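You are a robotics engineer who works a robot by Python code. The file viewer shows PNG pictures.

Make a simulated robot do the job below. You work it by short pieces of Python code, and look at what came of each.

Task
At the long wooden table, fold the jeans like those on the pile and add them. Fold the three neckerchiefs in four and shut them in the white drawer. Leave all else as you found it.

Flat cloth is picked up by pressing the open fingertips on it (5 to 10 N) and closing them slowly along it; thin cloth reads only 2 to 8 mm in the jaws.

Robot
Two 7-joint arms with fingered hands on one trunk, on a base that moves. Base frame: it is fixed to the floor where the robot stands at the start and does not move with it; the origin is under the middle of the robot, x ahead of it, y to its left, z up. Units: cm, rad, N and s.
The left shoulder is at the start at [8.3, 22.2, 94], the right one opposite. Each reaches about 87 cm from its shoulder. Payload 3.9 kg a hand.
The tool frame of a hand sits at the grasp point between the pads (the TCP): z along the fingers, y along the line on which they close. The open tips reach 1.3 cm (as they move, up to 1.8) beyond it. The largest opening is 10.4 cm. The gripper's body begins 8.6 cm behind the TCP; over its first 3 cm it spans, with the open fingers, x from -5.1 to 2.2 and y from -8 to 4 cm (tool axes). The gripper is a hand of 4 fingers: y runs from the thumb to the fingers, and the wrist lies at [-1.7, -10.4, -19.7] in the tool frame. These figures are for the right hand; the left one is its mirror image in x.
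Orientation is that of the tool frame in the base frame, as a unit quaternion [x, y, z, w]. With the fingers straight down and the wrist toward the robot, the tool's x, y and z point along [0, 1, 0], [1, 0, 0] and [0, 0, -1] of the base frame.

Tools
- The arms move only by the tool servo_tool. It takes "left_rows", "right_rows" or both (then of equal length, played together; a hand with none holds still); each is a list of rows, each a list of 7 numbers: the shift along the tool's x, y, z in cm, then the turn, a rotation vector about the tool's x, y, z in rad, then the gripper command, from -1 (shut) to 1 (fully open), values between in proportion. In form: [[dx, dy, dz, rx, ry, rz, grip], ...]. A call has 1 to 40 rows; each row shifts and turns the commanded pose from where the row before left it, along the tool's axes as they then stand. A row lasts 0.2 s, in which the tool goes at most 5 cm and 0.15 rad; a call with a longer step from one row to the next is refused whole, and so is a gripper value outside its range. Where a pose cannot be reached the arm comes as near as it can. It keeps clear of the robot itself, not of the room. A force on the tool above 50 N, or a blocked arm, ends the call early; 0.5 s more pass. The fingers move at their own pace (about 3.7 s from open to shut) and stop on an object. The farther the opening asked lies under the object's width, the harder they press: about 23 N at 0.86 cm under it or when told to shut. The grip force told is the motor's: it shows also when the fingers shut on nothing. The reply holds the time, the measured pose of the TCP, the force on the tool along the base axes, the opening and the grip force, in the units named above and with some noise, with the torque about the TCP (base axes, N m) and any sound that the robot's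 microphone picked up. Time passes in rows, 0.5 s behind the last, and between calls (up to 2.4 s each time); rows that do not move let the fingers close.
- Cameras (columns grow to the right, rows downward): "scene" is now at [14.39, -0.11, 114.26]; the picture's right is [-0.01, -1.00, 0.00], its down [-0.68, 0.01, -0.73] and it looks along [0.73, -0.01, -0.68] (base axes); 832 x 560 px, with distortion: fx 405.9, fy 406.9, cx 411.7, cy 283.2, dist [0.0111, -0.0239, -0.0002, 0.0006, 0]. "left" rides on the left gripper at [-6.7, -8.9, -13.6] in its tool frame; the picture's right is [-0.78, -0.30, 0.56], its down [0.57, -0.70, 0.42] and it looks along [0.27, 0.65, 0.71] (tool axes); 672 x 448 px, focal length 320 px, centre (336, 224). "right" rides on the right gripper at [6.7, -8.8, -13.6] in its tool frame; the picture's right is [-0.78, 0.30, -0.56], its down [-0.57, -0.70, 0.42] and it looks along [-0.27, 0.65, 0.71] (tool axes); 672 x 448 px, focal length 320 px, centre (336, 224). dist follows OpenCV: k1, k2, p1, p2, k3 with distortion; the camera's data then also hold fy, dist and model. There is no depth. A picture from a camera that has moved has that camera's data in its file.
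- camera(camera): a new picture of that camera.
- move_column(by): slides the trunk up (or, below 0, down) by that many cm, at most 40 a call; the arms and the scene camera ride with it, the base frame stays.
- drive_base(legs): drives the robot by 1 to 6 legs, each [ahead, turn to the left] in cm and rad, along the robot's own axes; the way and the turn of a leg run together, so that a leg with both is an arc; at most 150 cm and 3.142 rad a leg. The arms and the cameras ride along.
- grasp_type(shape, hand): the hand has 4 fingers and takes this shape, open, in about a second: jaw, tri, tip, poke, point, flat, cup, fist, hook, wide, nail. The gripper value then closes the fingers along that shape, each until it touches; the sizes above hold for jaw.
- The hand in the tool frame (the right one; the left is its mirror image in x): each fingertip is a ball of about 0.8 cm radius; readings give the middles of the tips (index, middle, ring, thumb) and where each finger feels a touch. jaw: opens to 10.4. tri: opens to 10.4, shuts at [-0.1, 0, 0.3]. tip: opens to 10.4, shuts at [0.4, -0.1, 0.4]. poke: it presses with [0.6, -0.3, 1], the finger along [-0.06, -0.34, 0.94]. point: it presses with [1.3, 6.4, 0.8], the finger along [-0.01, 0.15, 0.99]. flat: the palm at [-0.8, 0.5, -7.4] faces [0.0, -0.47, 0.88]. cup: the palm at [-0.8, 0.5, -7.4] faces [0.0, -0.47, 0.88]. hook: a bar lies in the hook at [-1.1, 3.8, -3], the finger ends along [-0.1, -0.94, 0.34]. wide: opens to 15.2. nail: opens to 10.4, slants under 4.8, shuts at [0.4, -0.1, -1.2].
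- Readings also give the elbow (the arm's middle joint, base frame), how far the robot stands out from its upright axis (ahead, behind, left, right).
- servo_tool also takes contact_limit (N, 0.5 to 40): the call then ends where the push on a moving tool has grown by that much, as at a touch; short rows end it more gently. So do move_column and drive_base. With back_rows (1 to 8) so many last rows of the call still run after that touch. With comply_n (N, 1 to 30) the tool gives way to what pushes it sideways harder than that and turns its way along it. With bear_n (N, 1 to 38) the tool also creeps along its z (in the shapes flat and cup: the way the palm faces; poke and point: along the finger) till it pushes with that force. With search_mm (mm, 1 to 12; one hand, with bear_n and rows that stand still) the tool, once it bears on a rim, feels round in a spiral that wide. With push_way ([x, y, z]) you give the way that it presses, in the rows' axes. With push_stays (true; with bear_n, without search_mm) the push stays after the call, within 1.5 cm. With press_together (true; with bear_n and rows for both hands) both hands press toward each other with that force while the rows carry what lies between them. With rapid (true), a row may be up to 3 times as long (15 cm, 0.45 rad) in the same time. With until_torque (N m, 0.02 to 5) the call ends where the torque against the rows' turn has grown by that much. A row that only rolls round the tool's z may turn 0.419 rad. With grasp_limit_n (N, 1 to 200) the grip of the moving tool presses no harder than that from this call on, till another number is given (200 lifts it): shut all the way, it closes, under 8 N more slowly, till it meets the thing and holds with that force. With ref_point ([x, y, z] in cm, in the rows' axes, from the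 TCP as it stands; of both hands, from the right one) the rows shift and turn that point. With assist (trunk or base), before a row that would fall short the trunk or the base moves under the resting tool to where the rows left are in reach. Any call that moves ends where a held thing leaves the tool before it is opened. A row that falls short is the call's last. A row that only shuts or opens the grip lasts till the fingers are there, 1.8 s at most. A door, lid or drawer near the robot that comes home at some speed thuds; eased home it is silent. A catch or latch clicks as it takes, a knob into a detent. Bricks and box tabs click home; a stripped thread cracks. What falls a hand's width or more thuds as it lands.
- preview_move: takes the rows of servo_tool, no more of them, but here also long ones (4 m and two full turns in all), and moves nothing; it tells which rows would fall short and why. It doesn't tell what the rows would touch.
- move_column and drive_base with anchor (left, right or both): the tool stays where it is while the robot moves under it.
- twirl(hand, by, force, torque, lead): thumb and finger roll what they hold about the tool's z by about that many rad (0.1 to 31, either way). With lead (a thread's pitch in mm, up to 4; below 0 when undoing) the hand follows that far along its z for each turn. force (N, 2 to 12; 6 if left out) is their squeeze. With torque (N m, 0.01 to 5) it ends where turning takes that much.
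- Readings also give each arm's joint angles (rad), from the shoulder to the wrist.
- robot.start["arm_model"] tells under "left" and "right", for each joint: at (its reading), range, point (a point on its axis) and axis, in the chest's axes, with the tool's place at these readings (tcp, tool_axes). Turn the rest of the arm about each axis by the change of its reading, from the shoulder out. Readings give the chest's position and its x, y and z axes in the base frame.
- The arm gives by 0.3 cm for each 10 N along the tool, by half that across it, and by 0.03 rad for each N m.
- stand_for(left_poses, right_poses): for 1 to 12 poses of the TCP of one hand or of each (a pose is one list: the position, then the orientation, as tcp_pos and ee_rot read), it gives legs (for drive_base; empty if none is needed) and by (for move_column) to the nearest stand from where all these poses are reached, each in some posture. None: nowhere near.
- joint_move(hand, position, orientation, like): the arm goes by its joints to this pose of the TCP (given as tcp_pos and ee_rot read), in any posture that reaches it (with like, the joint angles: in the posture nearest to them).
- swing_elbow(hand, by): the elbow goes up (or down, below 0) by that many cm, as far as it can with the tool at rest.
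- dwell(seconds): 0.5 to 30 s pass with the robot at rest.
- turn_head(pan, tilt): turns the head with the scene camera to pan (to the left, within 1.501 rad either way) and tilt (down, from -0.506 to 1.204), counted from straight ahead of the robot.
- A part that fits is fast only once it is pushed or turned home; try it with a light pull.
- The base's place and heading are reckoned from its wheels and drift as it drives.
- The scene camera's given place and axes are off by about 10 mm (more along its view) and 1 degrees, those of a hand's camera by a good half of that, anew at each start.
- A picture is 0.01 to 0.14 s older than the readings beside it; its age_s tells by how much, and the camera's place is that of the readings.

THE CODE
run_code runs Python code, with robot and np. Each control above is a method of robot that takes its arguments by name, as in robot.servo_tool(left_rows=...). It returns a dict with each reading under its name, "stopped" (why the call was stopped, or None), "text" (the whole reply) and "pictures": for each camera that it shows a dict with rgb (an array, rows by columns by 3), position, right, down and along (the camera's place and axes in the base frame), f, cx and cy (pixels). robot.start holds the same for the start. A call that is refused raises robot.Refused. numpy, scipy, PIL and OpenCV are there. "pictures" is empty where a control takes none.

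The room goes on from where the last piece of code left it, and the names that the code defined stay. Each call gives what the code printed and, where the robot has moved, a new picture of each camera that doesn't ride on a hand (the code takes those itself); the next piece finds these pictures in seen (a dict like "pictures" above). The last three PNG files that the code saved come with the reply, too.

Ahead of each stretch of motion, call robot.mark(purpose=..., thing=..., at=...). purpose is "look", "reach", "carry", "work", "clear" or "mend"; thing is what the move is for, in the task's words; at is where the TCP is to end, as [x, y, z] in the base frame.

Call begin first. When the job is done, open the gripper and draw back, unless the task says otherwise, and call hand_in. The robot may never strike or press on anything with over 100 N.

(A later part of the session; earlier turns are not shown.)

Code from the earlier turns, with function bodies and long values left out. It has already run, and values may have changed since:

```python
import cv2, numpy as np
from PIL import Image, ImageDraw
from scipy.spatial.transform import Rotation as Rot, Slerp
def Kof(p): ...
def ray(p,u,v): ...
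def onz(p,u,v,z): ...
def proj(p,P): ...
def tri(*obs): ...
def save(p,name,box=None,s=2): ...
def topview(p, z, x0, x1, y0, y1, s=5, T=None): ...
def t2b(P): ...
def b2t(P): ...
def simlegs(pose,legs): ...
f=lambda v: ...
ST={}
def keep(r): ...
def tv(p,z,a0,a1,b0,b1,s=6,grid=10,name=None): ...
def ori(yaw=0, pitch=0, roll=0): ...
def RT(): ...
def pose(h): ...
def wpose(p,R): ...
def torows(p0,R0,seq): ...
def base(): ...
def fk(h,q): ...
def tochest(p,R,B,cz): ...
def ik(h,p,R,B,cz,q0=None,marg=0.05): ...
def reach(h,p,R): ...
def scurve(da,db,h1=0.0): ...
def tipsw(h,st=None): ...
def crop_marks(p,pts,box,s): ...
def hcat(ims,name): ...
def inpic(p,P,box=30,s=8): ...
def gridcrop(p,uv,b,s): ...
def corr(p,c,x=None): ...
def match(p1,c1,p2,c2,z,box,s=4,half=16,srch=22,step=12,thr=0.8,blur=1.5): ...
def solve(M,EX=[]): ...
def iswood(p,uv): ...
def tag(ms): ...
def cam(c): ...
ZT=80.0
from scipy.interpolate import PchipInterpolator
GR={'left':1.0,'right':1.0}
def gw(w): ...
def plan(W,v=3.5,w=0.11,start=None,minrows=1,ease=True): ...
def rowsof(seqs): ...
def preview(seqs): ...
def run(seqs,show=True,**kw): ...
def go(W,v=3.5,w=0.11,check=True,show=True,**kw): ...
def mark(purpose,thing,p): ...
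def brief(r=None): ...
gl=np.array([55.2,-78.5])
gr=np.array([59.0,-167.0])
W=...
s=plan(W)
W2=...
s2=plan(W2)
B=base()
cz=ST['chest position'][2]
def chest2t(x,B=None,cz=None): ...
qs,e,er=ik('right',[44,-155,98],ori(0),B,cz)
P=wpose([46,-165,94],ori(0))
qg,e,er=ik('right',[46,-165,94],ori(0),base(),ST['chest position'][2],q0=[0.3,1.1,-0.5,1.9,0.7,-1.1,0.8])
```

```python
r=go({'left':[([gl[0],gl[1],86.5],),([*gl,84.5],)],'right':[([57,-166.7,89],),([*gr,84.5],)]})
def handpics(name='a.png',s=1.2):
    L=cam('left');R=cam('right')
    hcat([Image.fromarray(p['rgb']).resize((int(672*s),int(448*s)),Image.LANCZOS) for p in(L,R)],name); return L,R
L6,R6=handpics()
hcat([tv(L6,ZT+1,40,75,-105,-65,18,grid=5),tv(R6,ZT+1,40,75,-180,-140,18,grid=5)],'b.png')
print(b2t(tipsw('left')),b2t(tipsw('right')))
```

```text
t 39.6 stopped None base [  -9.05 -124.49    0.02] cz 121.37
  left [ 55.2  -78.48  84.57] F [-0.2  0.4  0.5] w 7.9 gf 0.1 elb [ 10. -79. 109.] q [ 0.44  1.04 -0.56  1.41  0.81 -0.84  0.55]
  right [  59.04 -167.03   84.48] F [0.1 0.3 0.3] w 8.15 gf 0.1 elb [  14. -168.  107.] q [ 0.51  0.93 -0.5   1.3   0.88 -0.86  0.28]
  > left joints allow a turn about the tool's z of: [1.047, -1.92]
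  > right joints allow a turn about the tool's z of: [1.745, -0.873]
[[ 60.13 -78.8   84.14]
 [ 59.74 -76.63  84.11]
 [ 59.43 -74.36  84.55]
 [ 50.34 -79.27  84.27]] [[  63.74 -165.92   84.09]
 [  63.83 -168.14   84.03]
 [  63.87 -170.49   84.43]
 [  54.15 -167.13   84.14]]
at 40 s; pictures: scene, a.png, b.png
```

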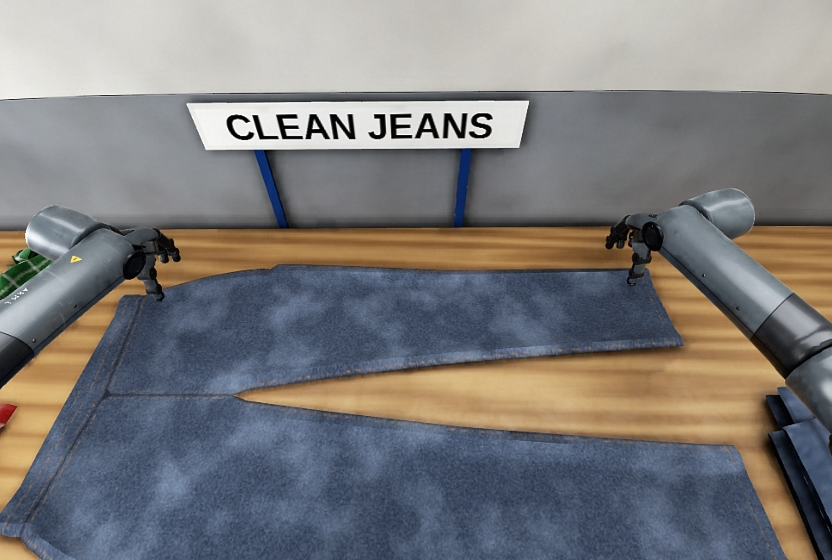

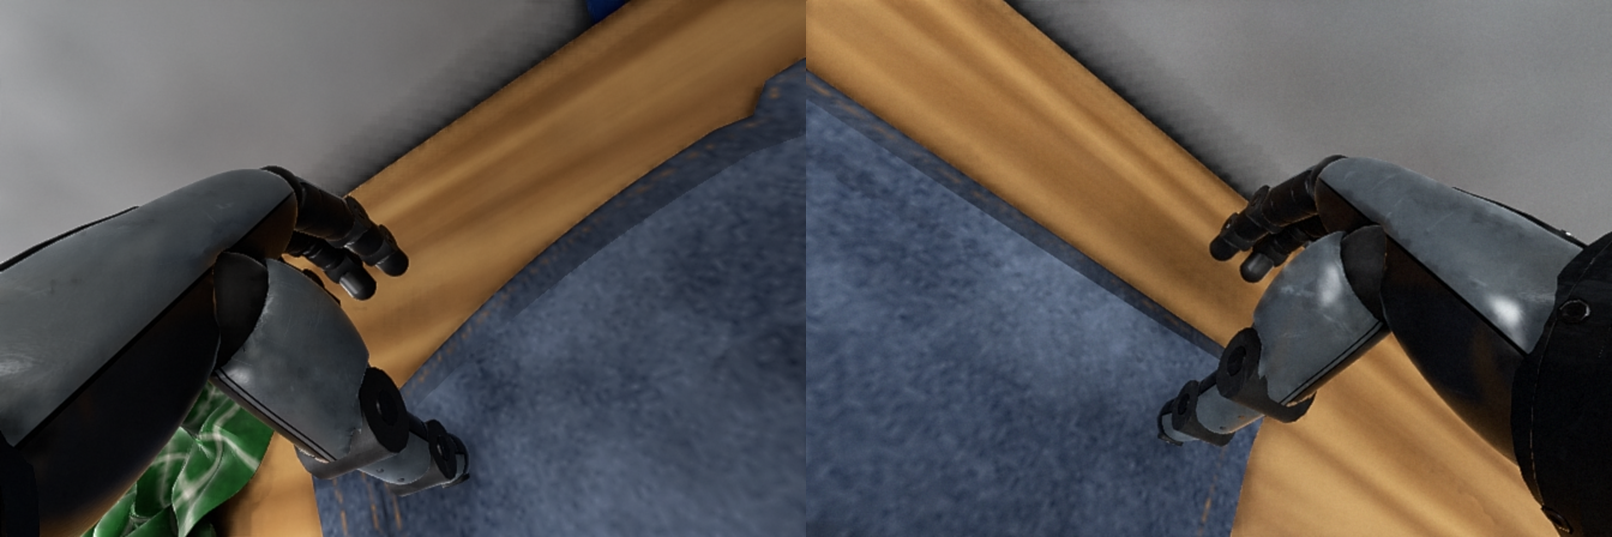

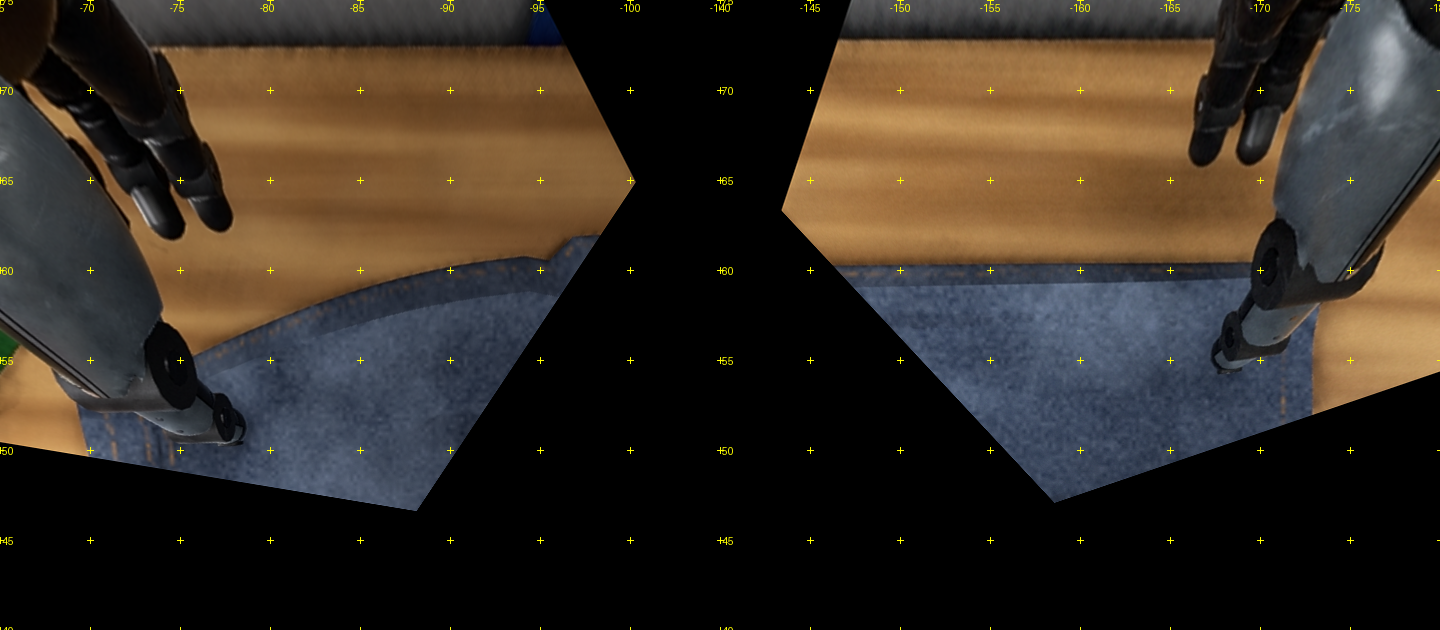

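```python
mark('reach','jeans',[58,-167,81.5])
g=GR['left']
rows=[[0,-0.3,0.4,0,0,0,g]]*3+[[0,0,0,0,0,0,g]]*10
r=keep(robot.servo_tool(left_rows=rows,right_rows=rows,bear_n=7)); brief()
print(b2t(tipsw('left')),b2t(tipsw('right')))
L7,R7=handpics()
```

```text
t 42.7 stopped None base [  -9.05 -124.49    0.02] cz 121.38
  left [ 54.38 -78.65  80.89] F [0.6 0.4 7.3] w 8.22 gf 0.2 elb [ 10. -80. 107.] q [ 0.42  0.99 -0.58  1.36  0.77 -0.78  0.55]
  right [  58.1  -167.03   81.29] F [1.  0.5 6.8] w 7.85 gf 0.0 elb [  13. -167.  106.] q [ 0.48  0.9  -0.52  1.26  0.86 -0.8   0.28]
  > left_mean force: [0.11, 0.37, 2.77]
  > right_mean force: [0.48, 0.46, 3.77]
  > left joints allow a turn about the tool's z of: [1.047, -1.745]
  > right joints allow a turn about the tool's z of: [1.745, -0.873]
[[ 59.32 -78.97  80.45]
 [ 58.92 -76.79  80.41]
 [ 58.61 -74.52  80.84]
 [ 49.53 -79.43  80.61]] [[  62.8  -165.92   80.89]
 [  62.89 -168.14   80.83]
 [  62.93 -170.48   81.23]
 [  53.24 -166.99   81.06]]
at 43 s; pictures: scene, a.png
```

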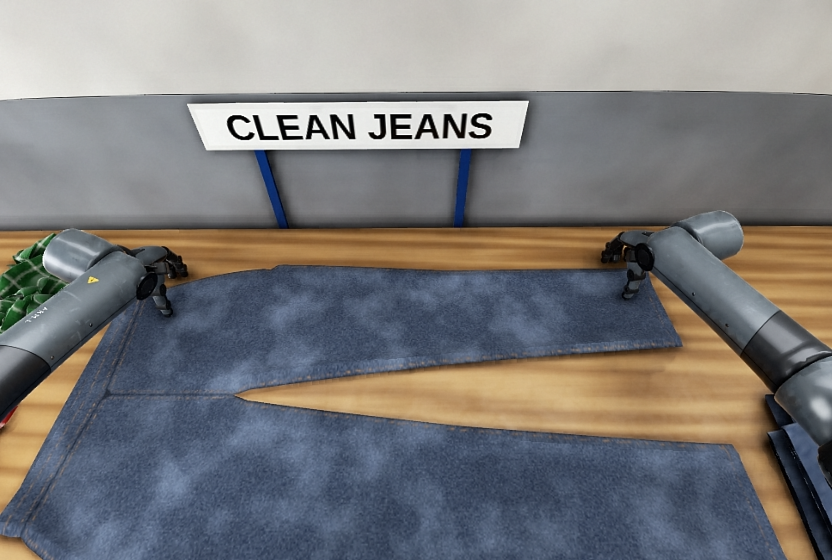

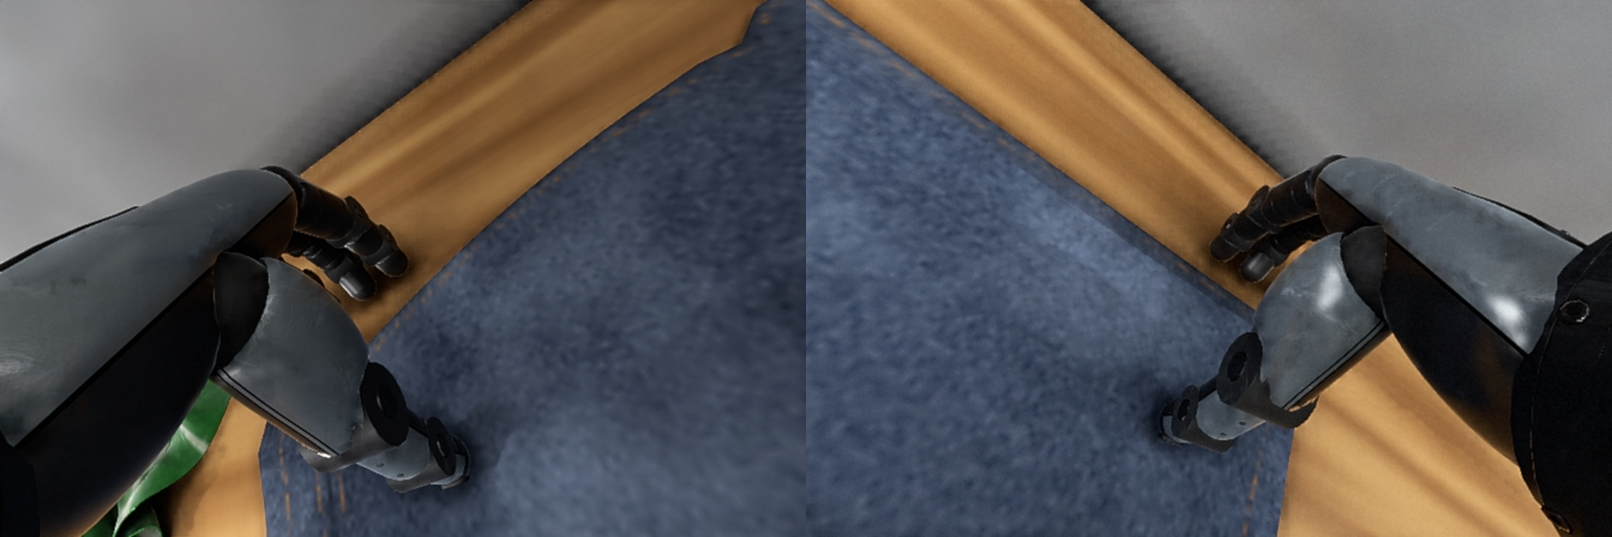

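```python
def closerows(g0,n=16,hold=3,dy=0):
    return [[0,dy/n,0,0,0,0,float(g0+(-1-g0)*(i+1)/n)] for i in range(n)]+[[0,0,0,0,0,0,-1]]*hold
rows=closerows(GR['left'])
r=keep(robot.servo_tool(left_rows=rows,right_rows=rows,bear_n=7)); GR.update(left=-1,right=-1); brief()
print(b2t(tipsw('left')),b2t(tipsw('right')))
L7,R7=handpics()
```

```text
t 52.0 stopped None base [  -9.05 -124.49    0.02] cz 121.38
  left [ 54.28 -78.8   80.95] F [-3.5 -2.3  7.6] w 0.8 gf 23.0 elb [  9. -80. 107.] q [ 0.41  0.99 -0.58  1.36  0.76 -0.78  0.56]
  right [  58.07 -166.95   81.21] F [-0.2  1.5  7.4] w 0.93 gf 22.9 elb [  13. -167.  106.] q [ 0.47  0.9  -0.52  1.26  0.85 -0.79  0.28]
  > left_mean force: [-0.85, -1.56, 7.01]
  > right_mean force: [-0.94, 0.66, 6.89]
  > right_touch: [[1.22, 1.26, 1.31], -, -, -]
  > left joints allow a turn about the tool's z of: [1.047, -1.745]
  > right joints allow a turn about the tool's z of: [1.745, -0.873]
[[ 55.48 -79.44  80.66]
 [ 55.29 -77.53  80.71]
 [ 54.59 -75.75  80.89]
 [ 53.75 -79.05  80.92]] [[  59.4  -166.16   80.8 ]
 [  59.34 -168.08   80.84]
 [  58.91 -169.92   81.14]
 [  57.69 -166.92   81.26]]
at 52 s; pictures: scene, a.png
```

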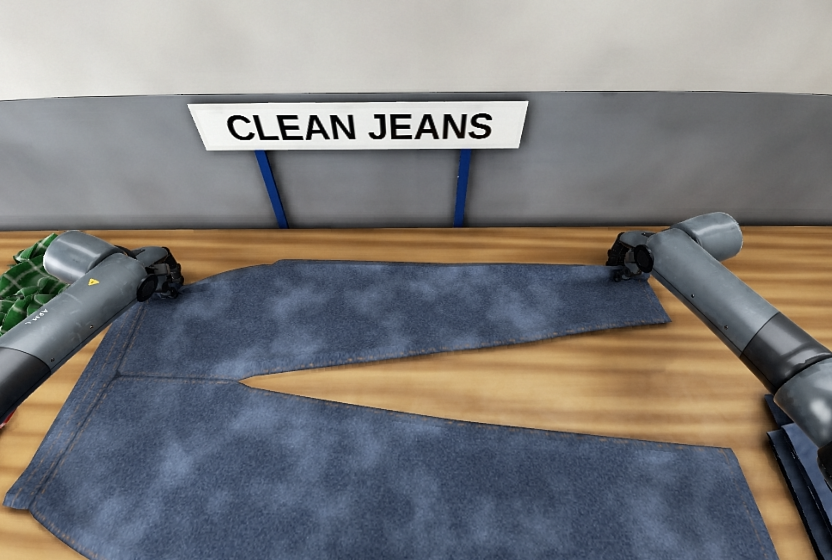

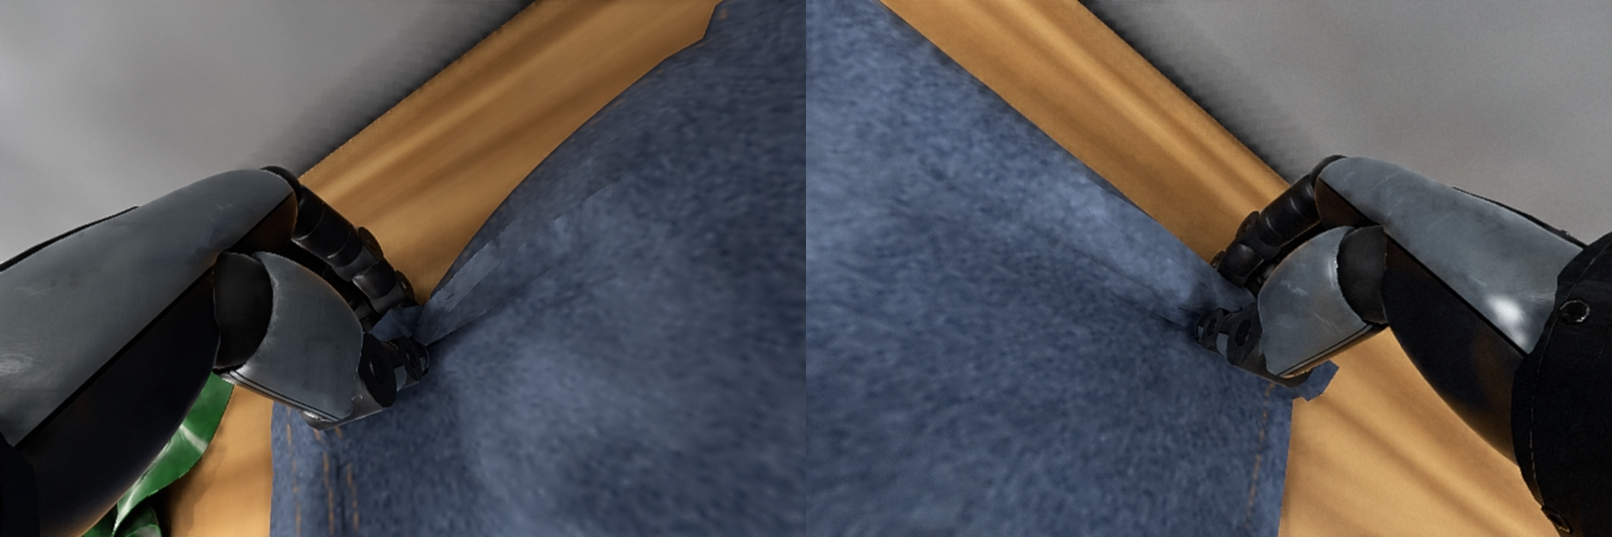

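```python
S7=cam('scene'); tv(S7,ZT+1,0,80,-200,-40,10,name='a.png')
```

```text
at 52 s; pictures: a.png
```

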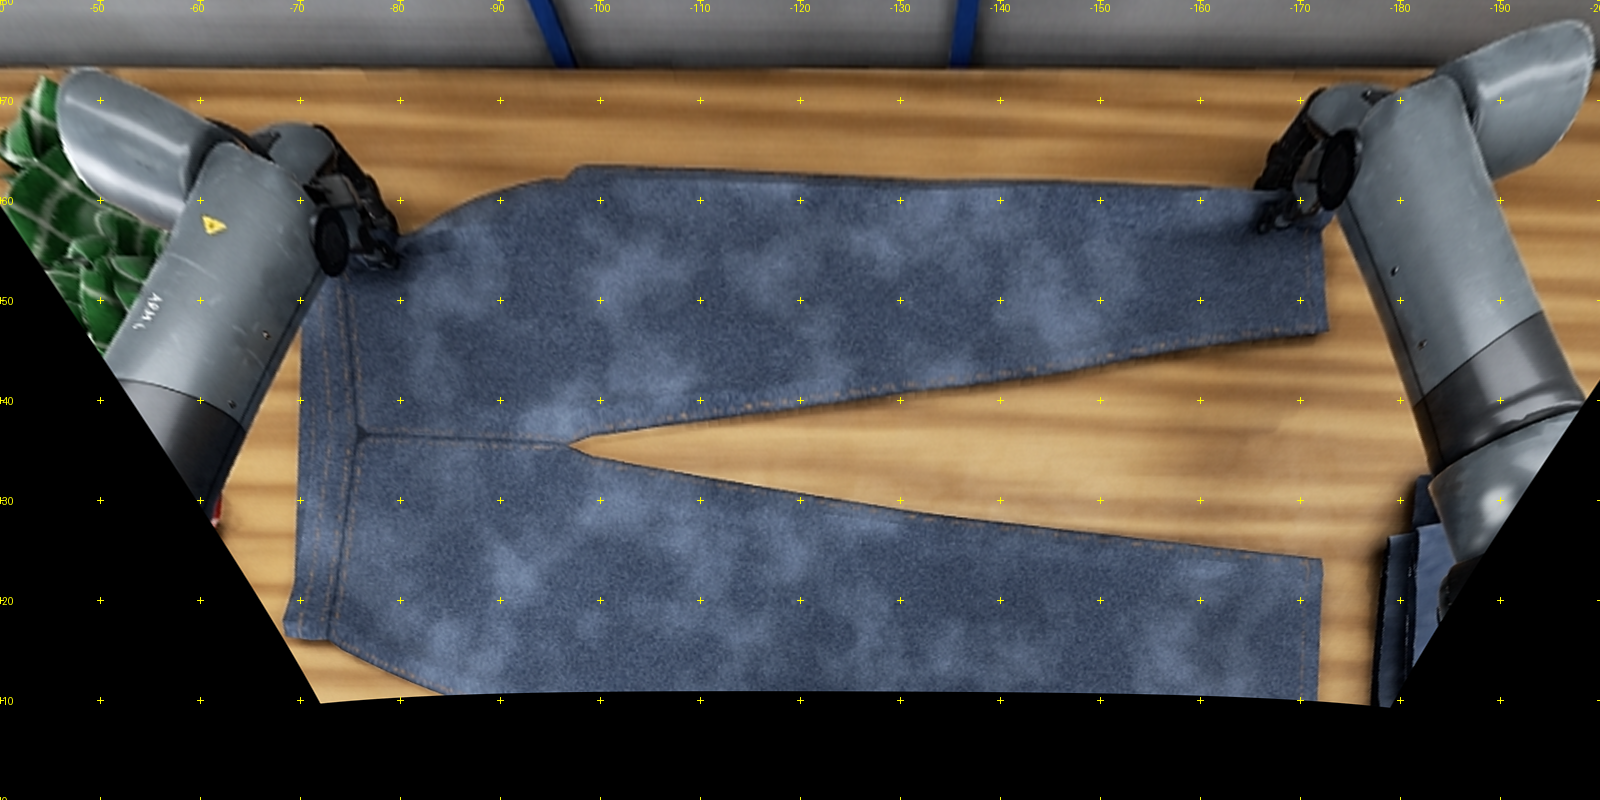

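```python
mark('work','jeans',[43,-167,96])
r=go({'left':[([53,-78.7,86.5],ori(8,4)),([49.5,-78.6,92],ori(5,12)),([44.5,-78.5,95.5],ori(0,22))],
      'right':[([56.5,-167,87],ori(0,4)),([51,-167.1,93],ori(0,12)),([43,-167.1,96.5],ori(0,22))]},v=2.0)
L8,R8=handpics()
```

```text
t 55.1 stopped None base [  -9.05 -124.49    0.02] cz 121.33
  left [ 44.61 -78.63  94.92] F [-0.3 -3.6 -1.7] w 0.35 gf 23.1 elb [ -7. -75. 113.] q [-0.39  1.28  0.04  2.02  0.56 -0.45  0.74]
  right [  43.24 -166.95   96.01] F [ 0.1  4.2 -1.8] w 0.72 gf 23.0 elb [  -9. -173.  109.] q [-0.46  1.09  0.17  2.18  0.56 -0.63  0.61]
  > left joints allow a turn about the tool's z of: [0.349, -4.014]
  > right joints allow a turn about the tool's z of: [4.189, -0.349]
at 55 s; pictures: scene, a.png
```

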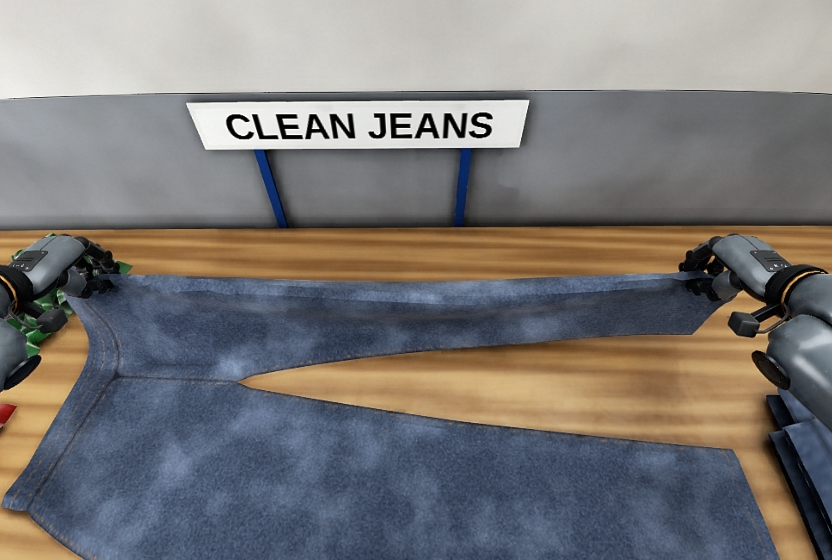

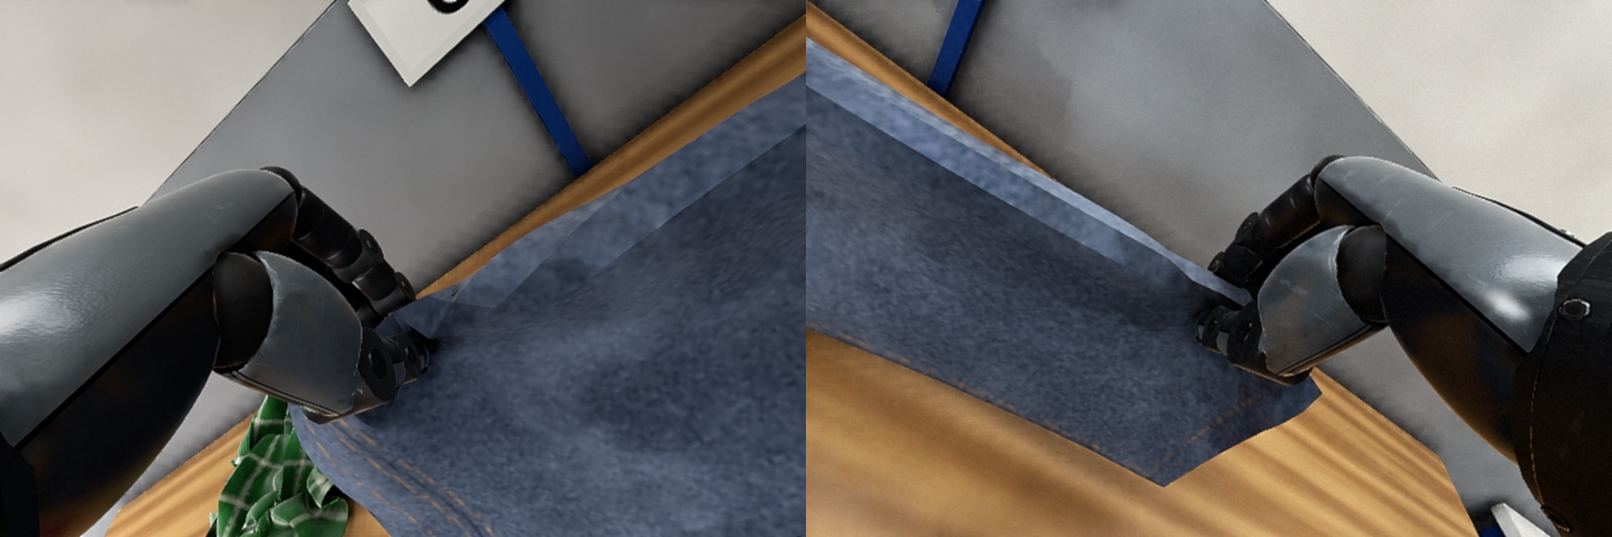

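```python
mark('work','jeans',[27,-167,96])
r=keep(robot.drive_base(legs=[[-16,0]])); brief()
L8,R8=handpics()
```

```text
t 57.2 stopped None base [ -25.22 -124.98    0.02] cz 121.32
  left [ 28.52 -79.01  95.03] F [-0.2 -3.3 -1.2] w 0.28 gf 23.1 elb [-23. -75. 113.] q [-0.39  1.28  0.04  2.02  0.56 -0.45  0.74]
  right [  26.96 -167.36   96.08] F [-0.2  4.  -1.8] w 0.72 gf 22.6 elb [ -25. -173.  110.] q [-0.46  1.09  0.17  2.18  0.56 -0.63  0.61]
at 57 s; pictures: scene, a.png
```

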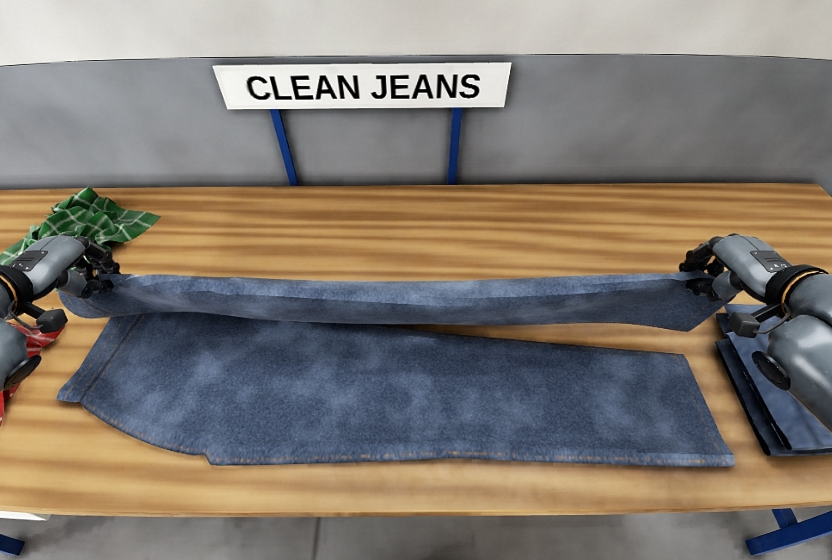

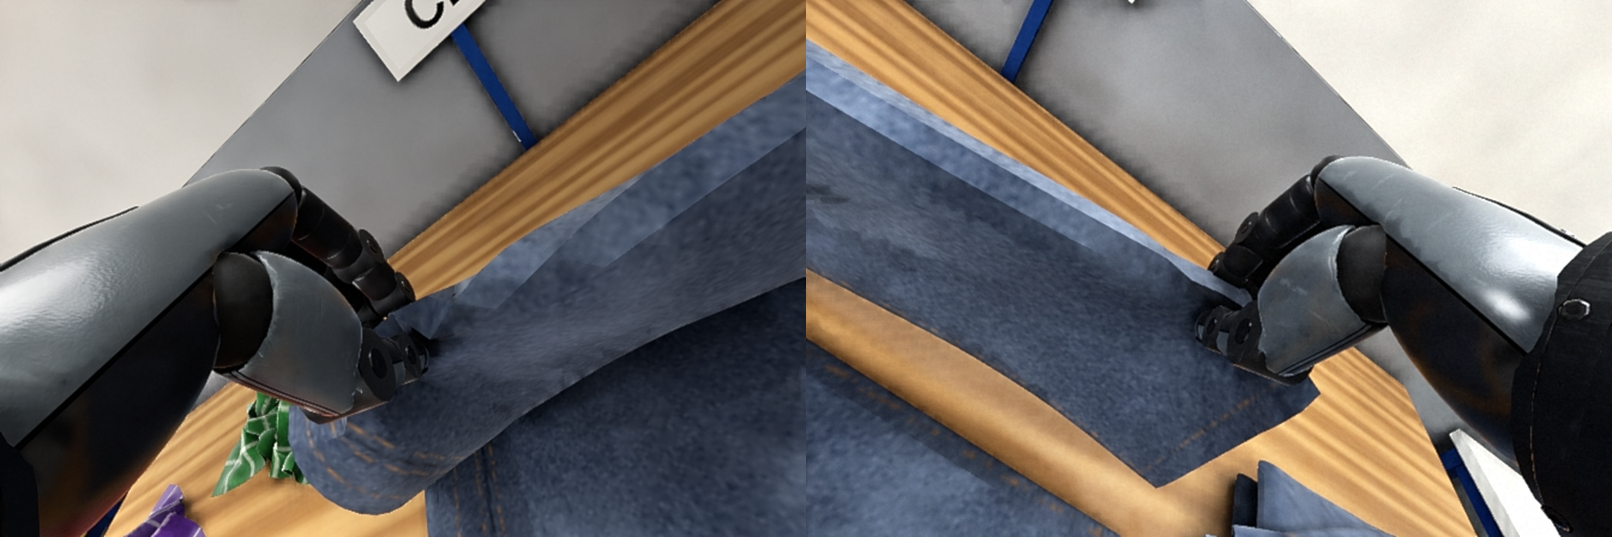

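```python
S8=cam('scene'); tv(S8,ZT+1,-5,60,-200,-40,10,name='a.png')
save(S8,'b.png',box=(0,220,420,480),s=4)
W={'left':[([22,-78.6,91.5],ori(0,33)),([17.5,-78.2,86],ori(0,45))],'right':[([19,-166.9,92.5],ori(0,33)),([12,-166.4,86],ori(0,45))]}
print(preview(plan(W)))
```

```text
every row is in reach
at 59 s; pictures: scene, a.png, b.png
```

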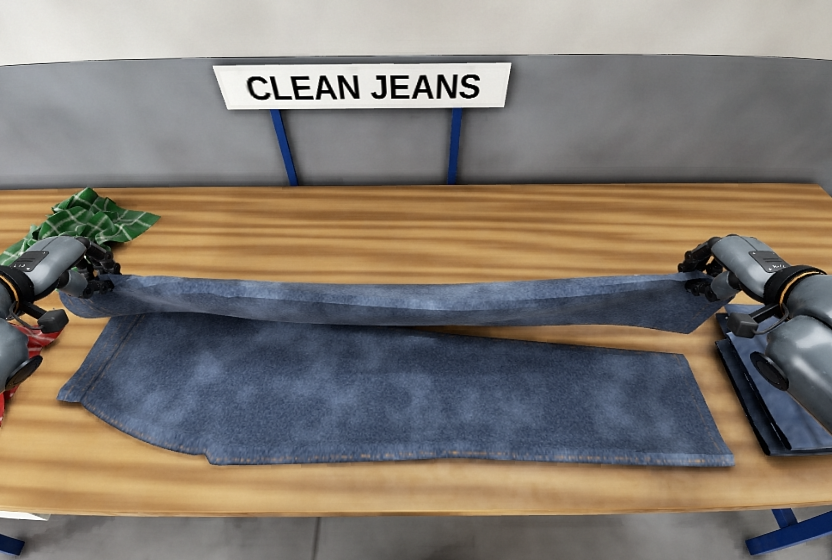

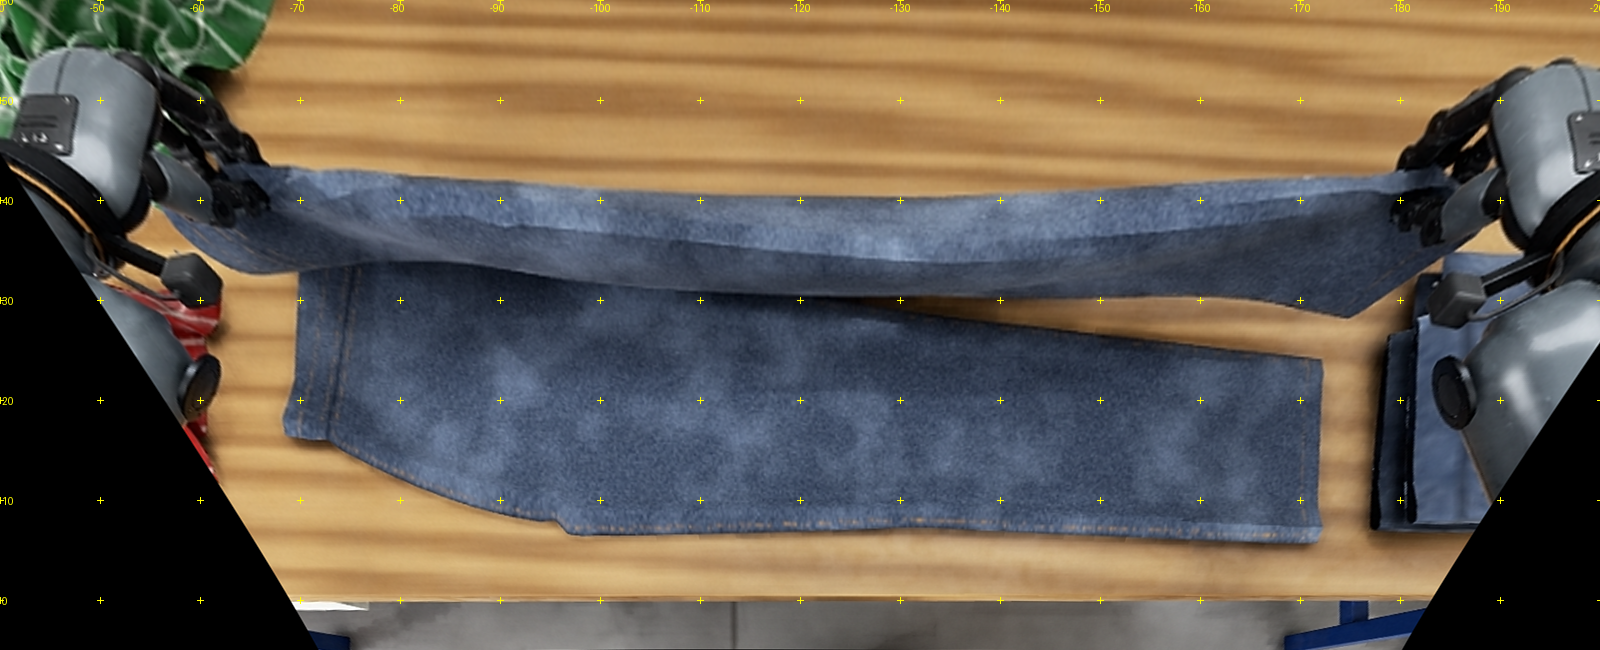

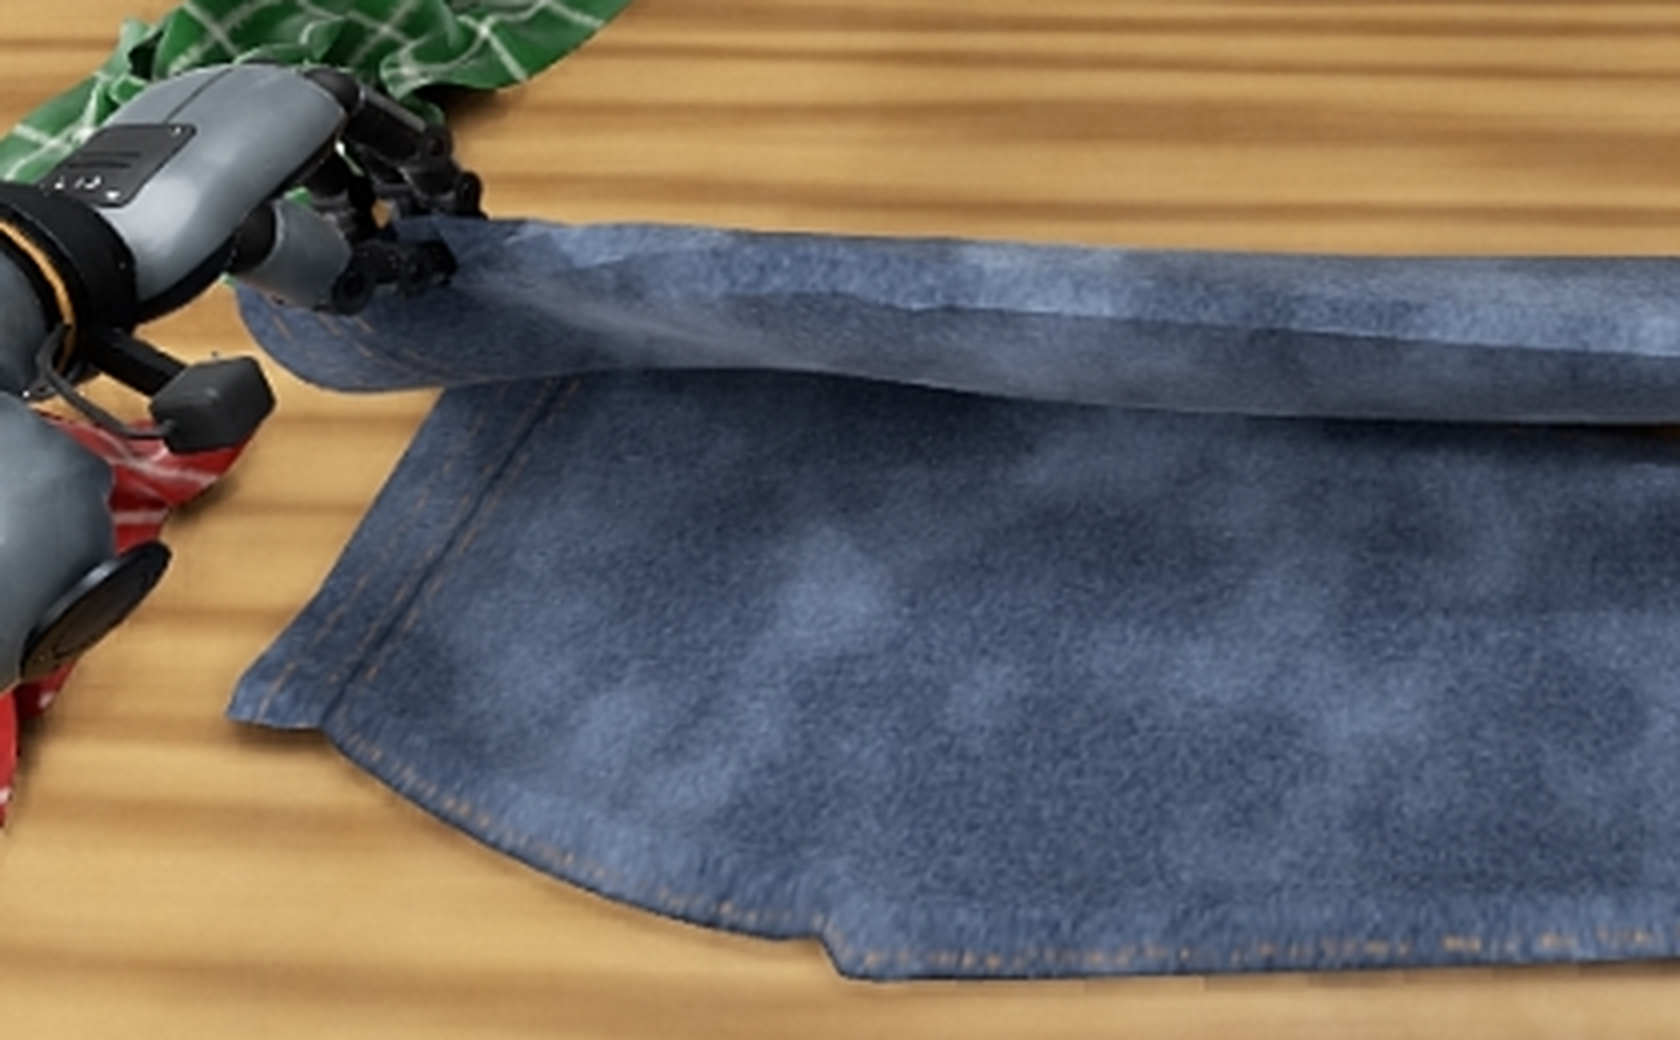

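```python
mark('work','jeans',[12,-166.4,86.5])
W={'left':[([22,-78.6,92.5],ori(0,38)),([17.5,-78.0,87],ori(0,55))],'right':[([19,-166.9,93],ori(0,38)),([12,-166.3,87],ori(0,55))]}
r=go(W,v=2.0)
L8,R8=handpics(); S8=cam('scene'); tv(S8,ZT+2,-5,60,-200,-40,10,name='b.png')
```

```text
t 61.4 stopped None base [ -25.22 -124.98    0.02] cz 121.32
  left [ 17.54 -78.17  86.9 ] F [-0.2 -4.4 -1.1] w 0.25 gf 22.7 elb [-35. -89. 101.] q [-0.66  0.55  0.1   1.84  0.18  0.42  0.39]
  right [  12.12 -166.17   87.03] F [ 0.6  4.1 -1. ] w 0.7 gf 22.9 elb [ -40. -157.  104.] q [-0.9   0.43  0.07  2.05  0.2   0.45  0.25]
  > left joints allow a turn about the tool's z of: [4.363, -0.698]
  > right joints allow a turn about the tool's z of: [0.698, -4.189]
at 62 s; pictures: scene, a.png, b.png
```

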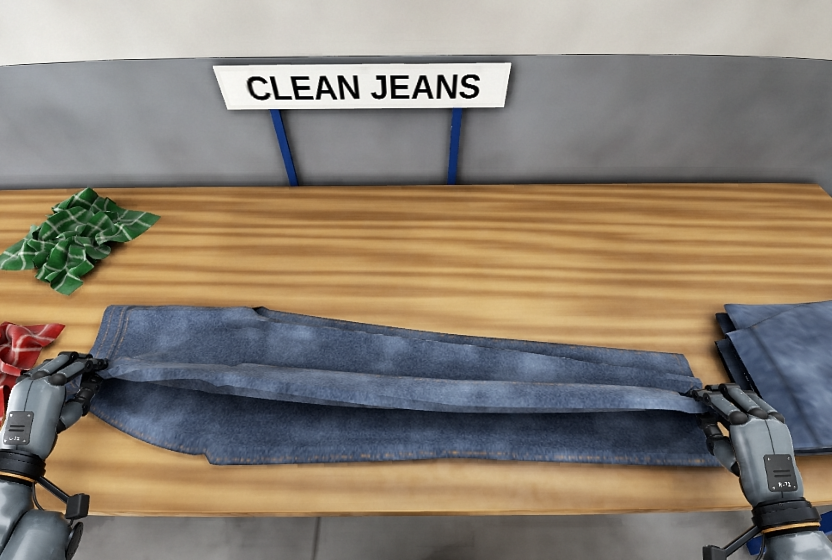

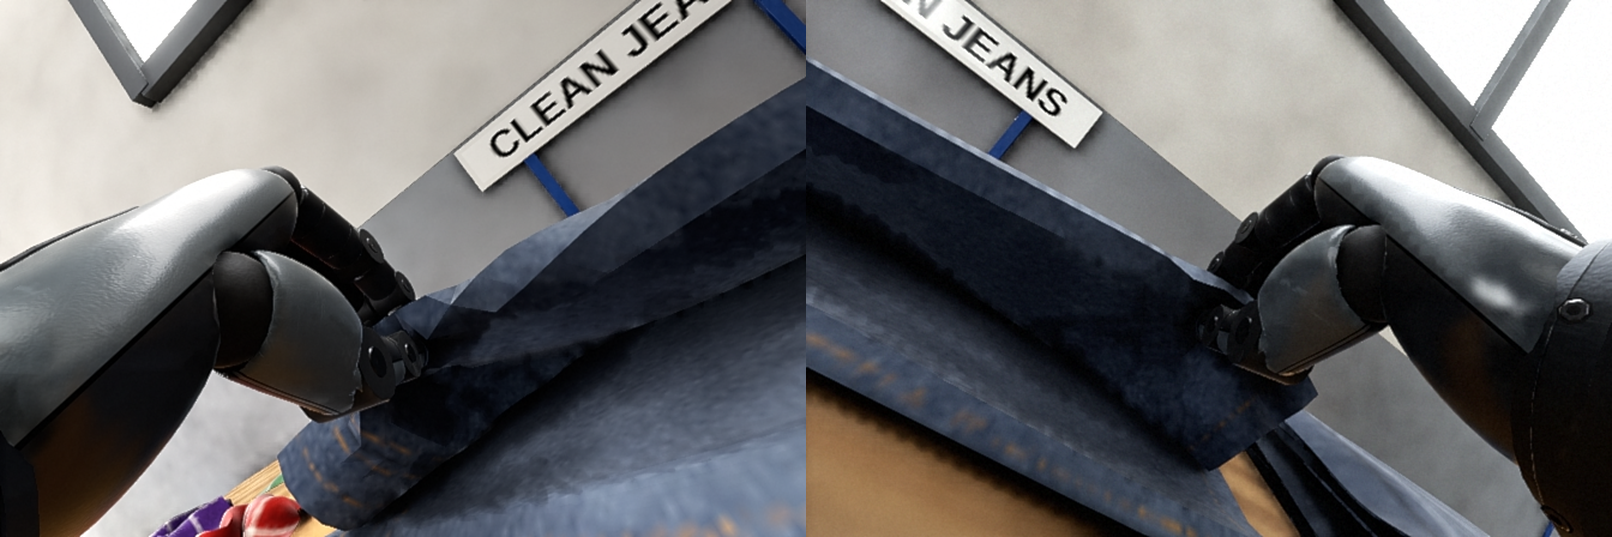

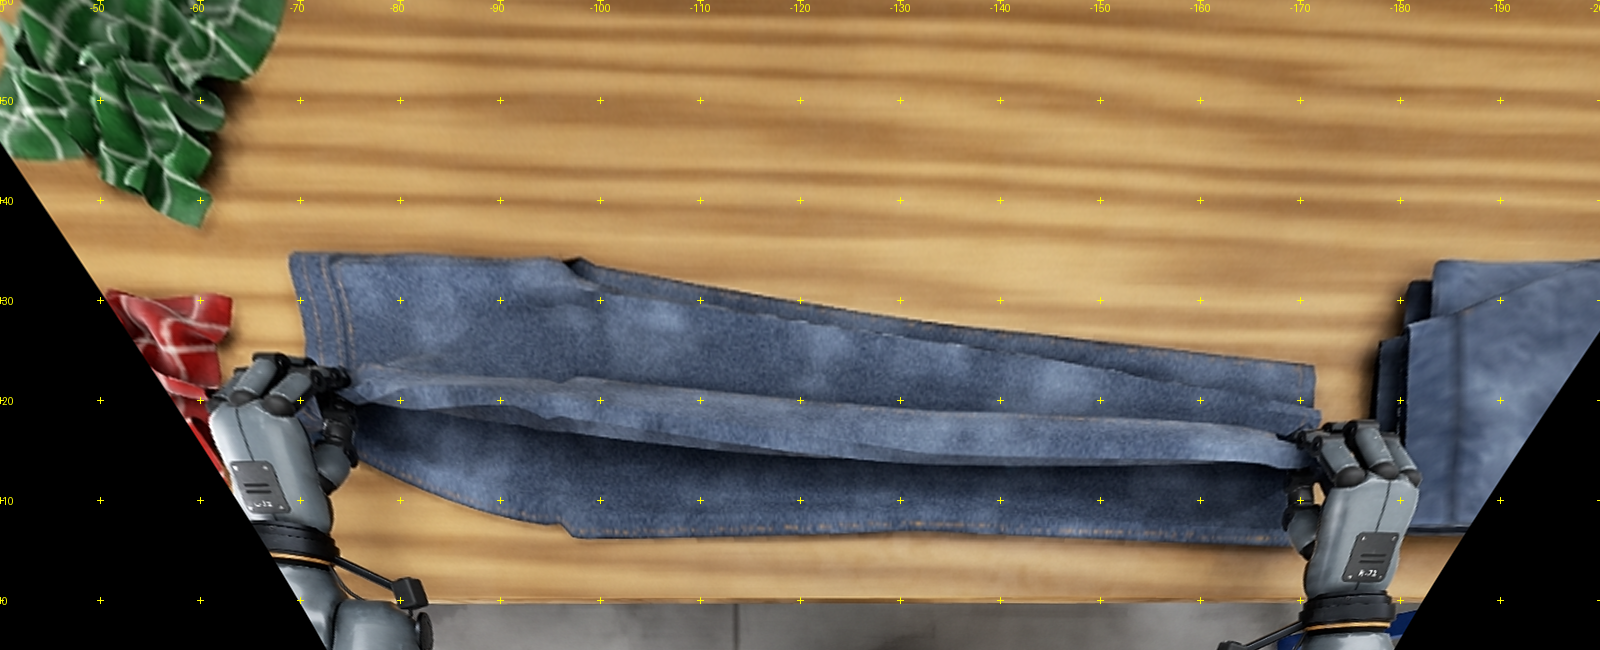

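```python
save(S8,'a.png',box=(600,330,800,480),s=7)
save(R8,'b.png',box=(200,170,480,448),s=4)
save(S8,'c.png',box=(0,280,300,480),s=5)
print(b2t(tri((S8,697,378),(R8,341,390))[0]),tri((S8,697,378),(R8,341,390))[1])
```

```text
[  20.82 -175.06   78.35] [0.45, 0.45]
at 62 s; pictures: a.png, b.png, c.png
```

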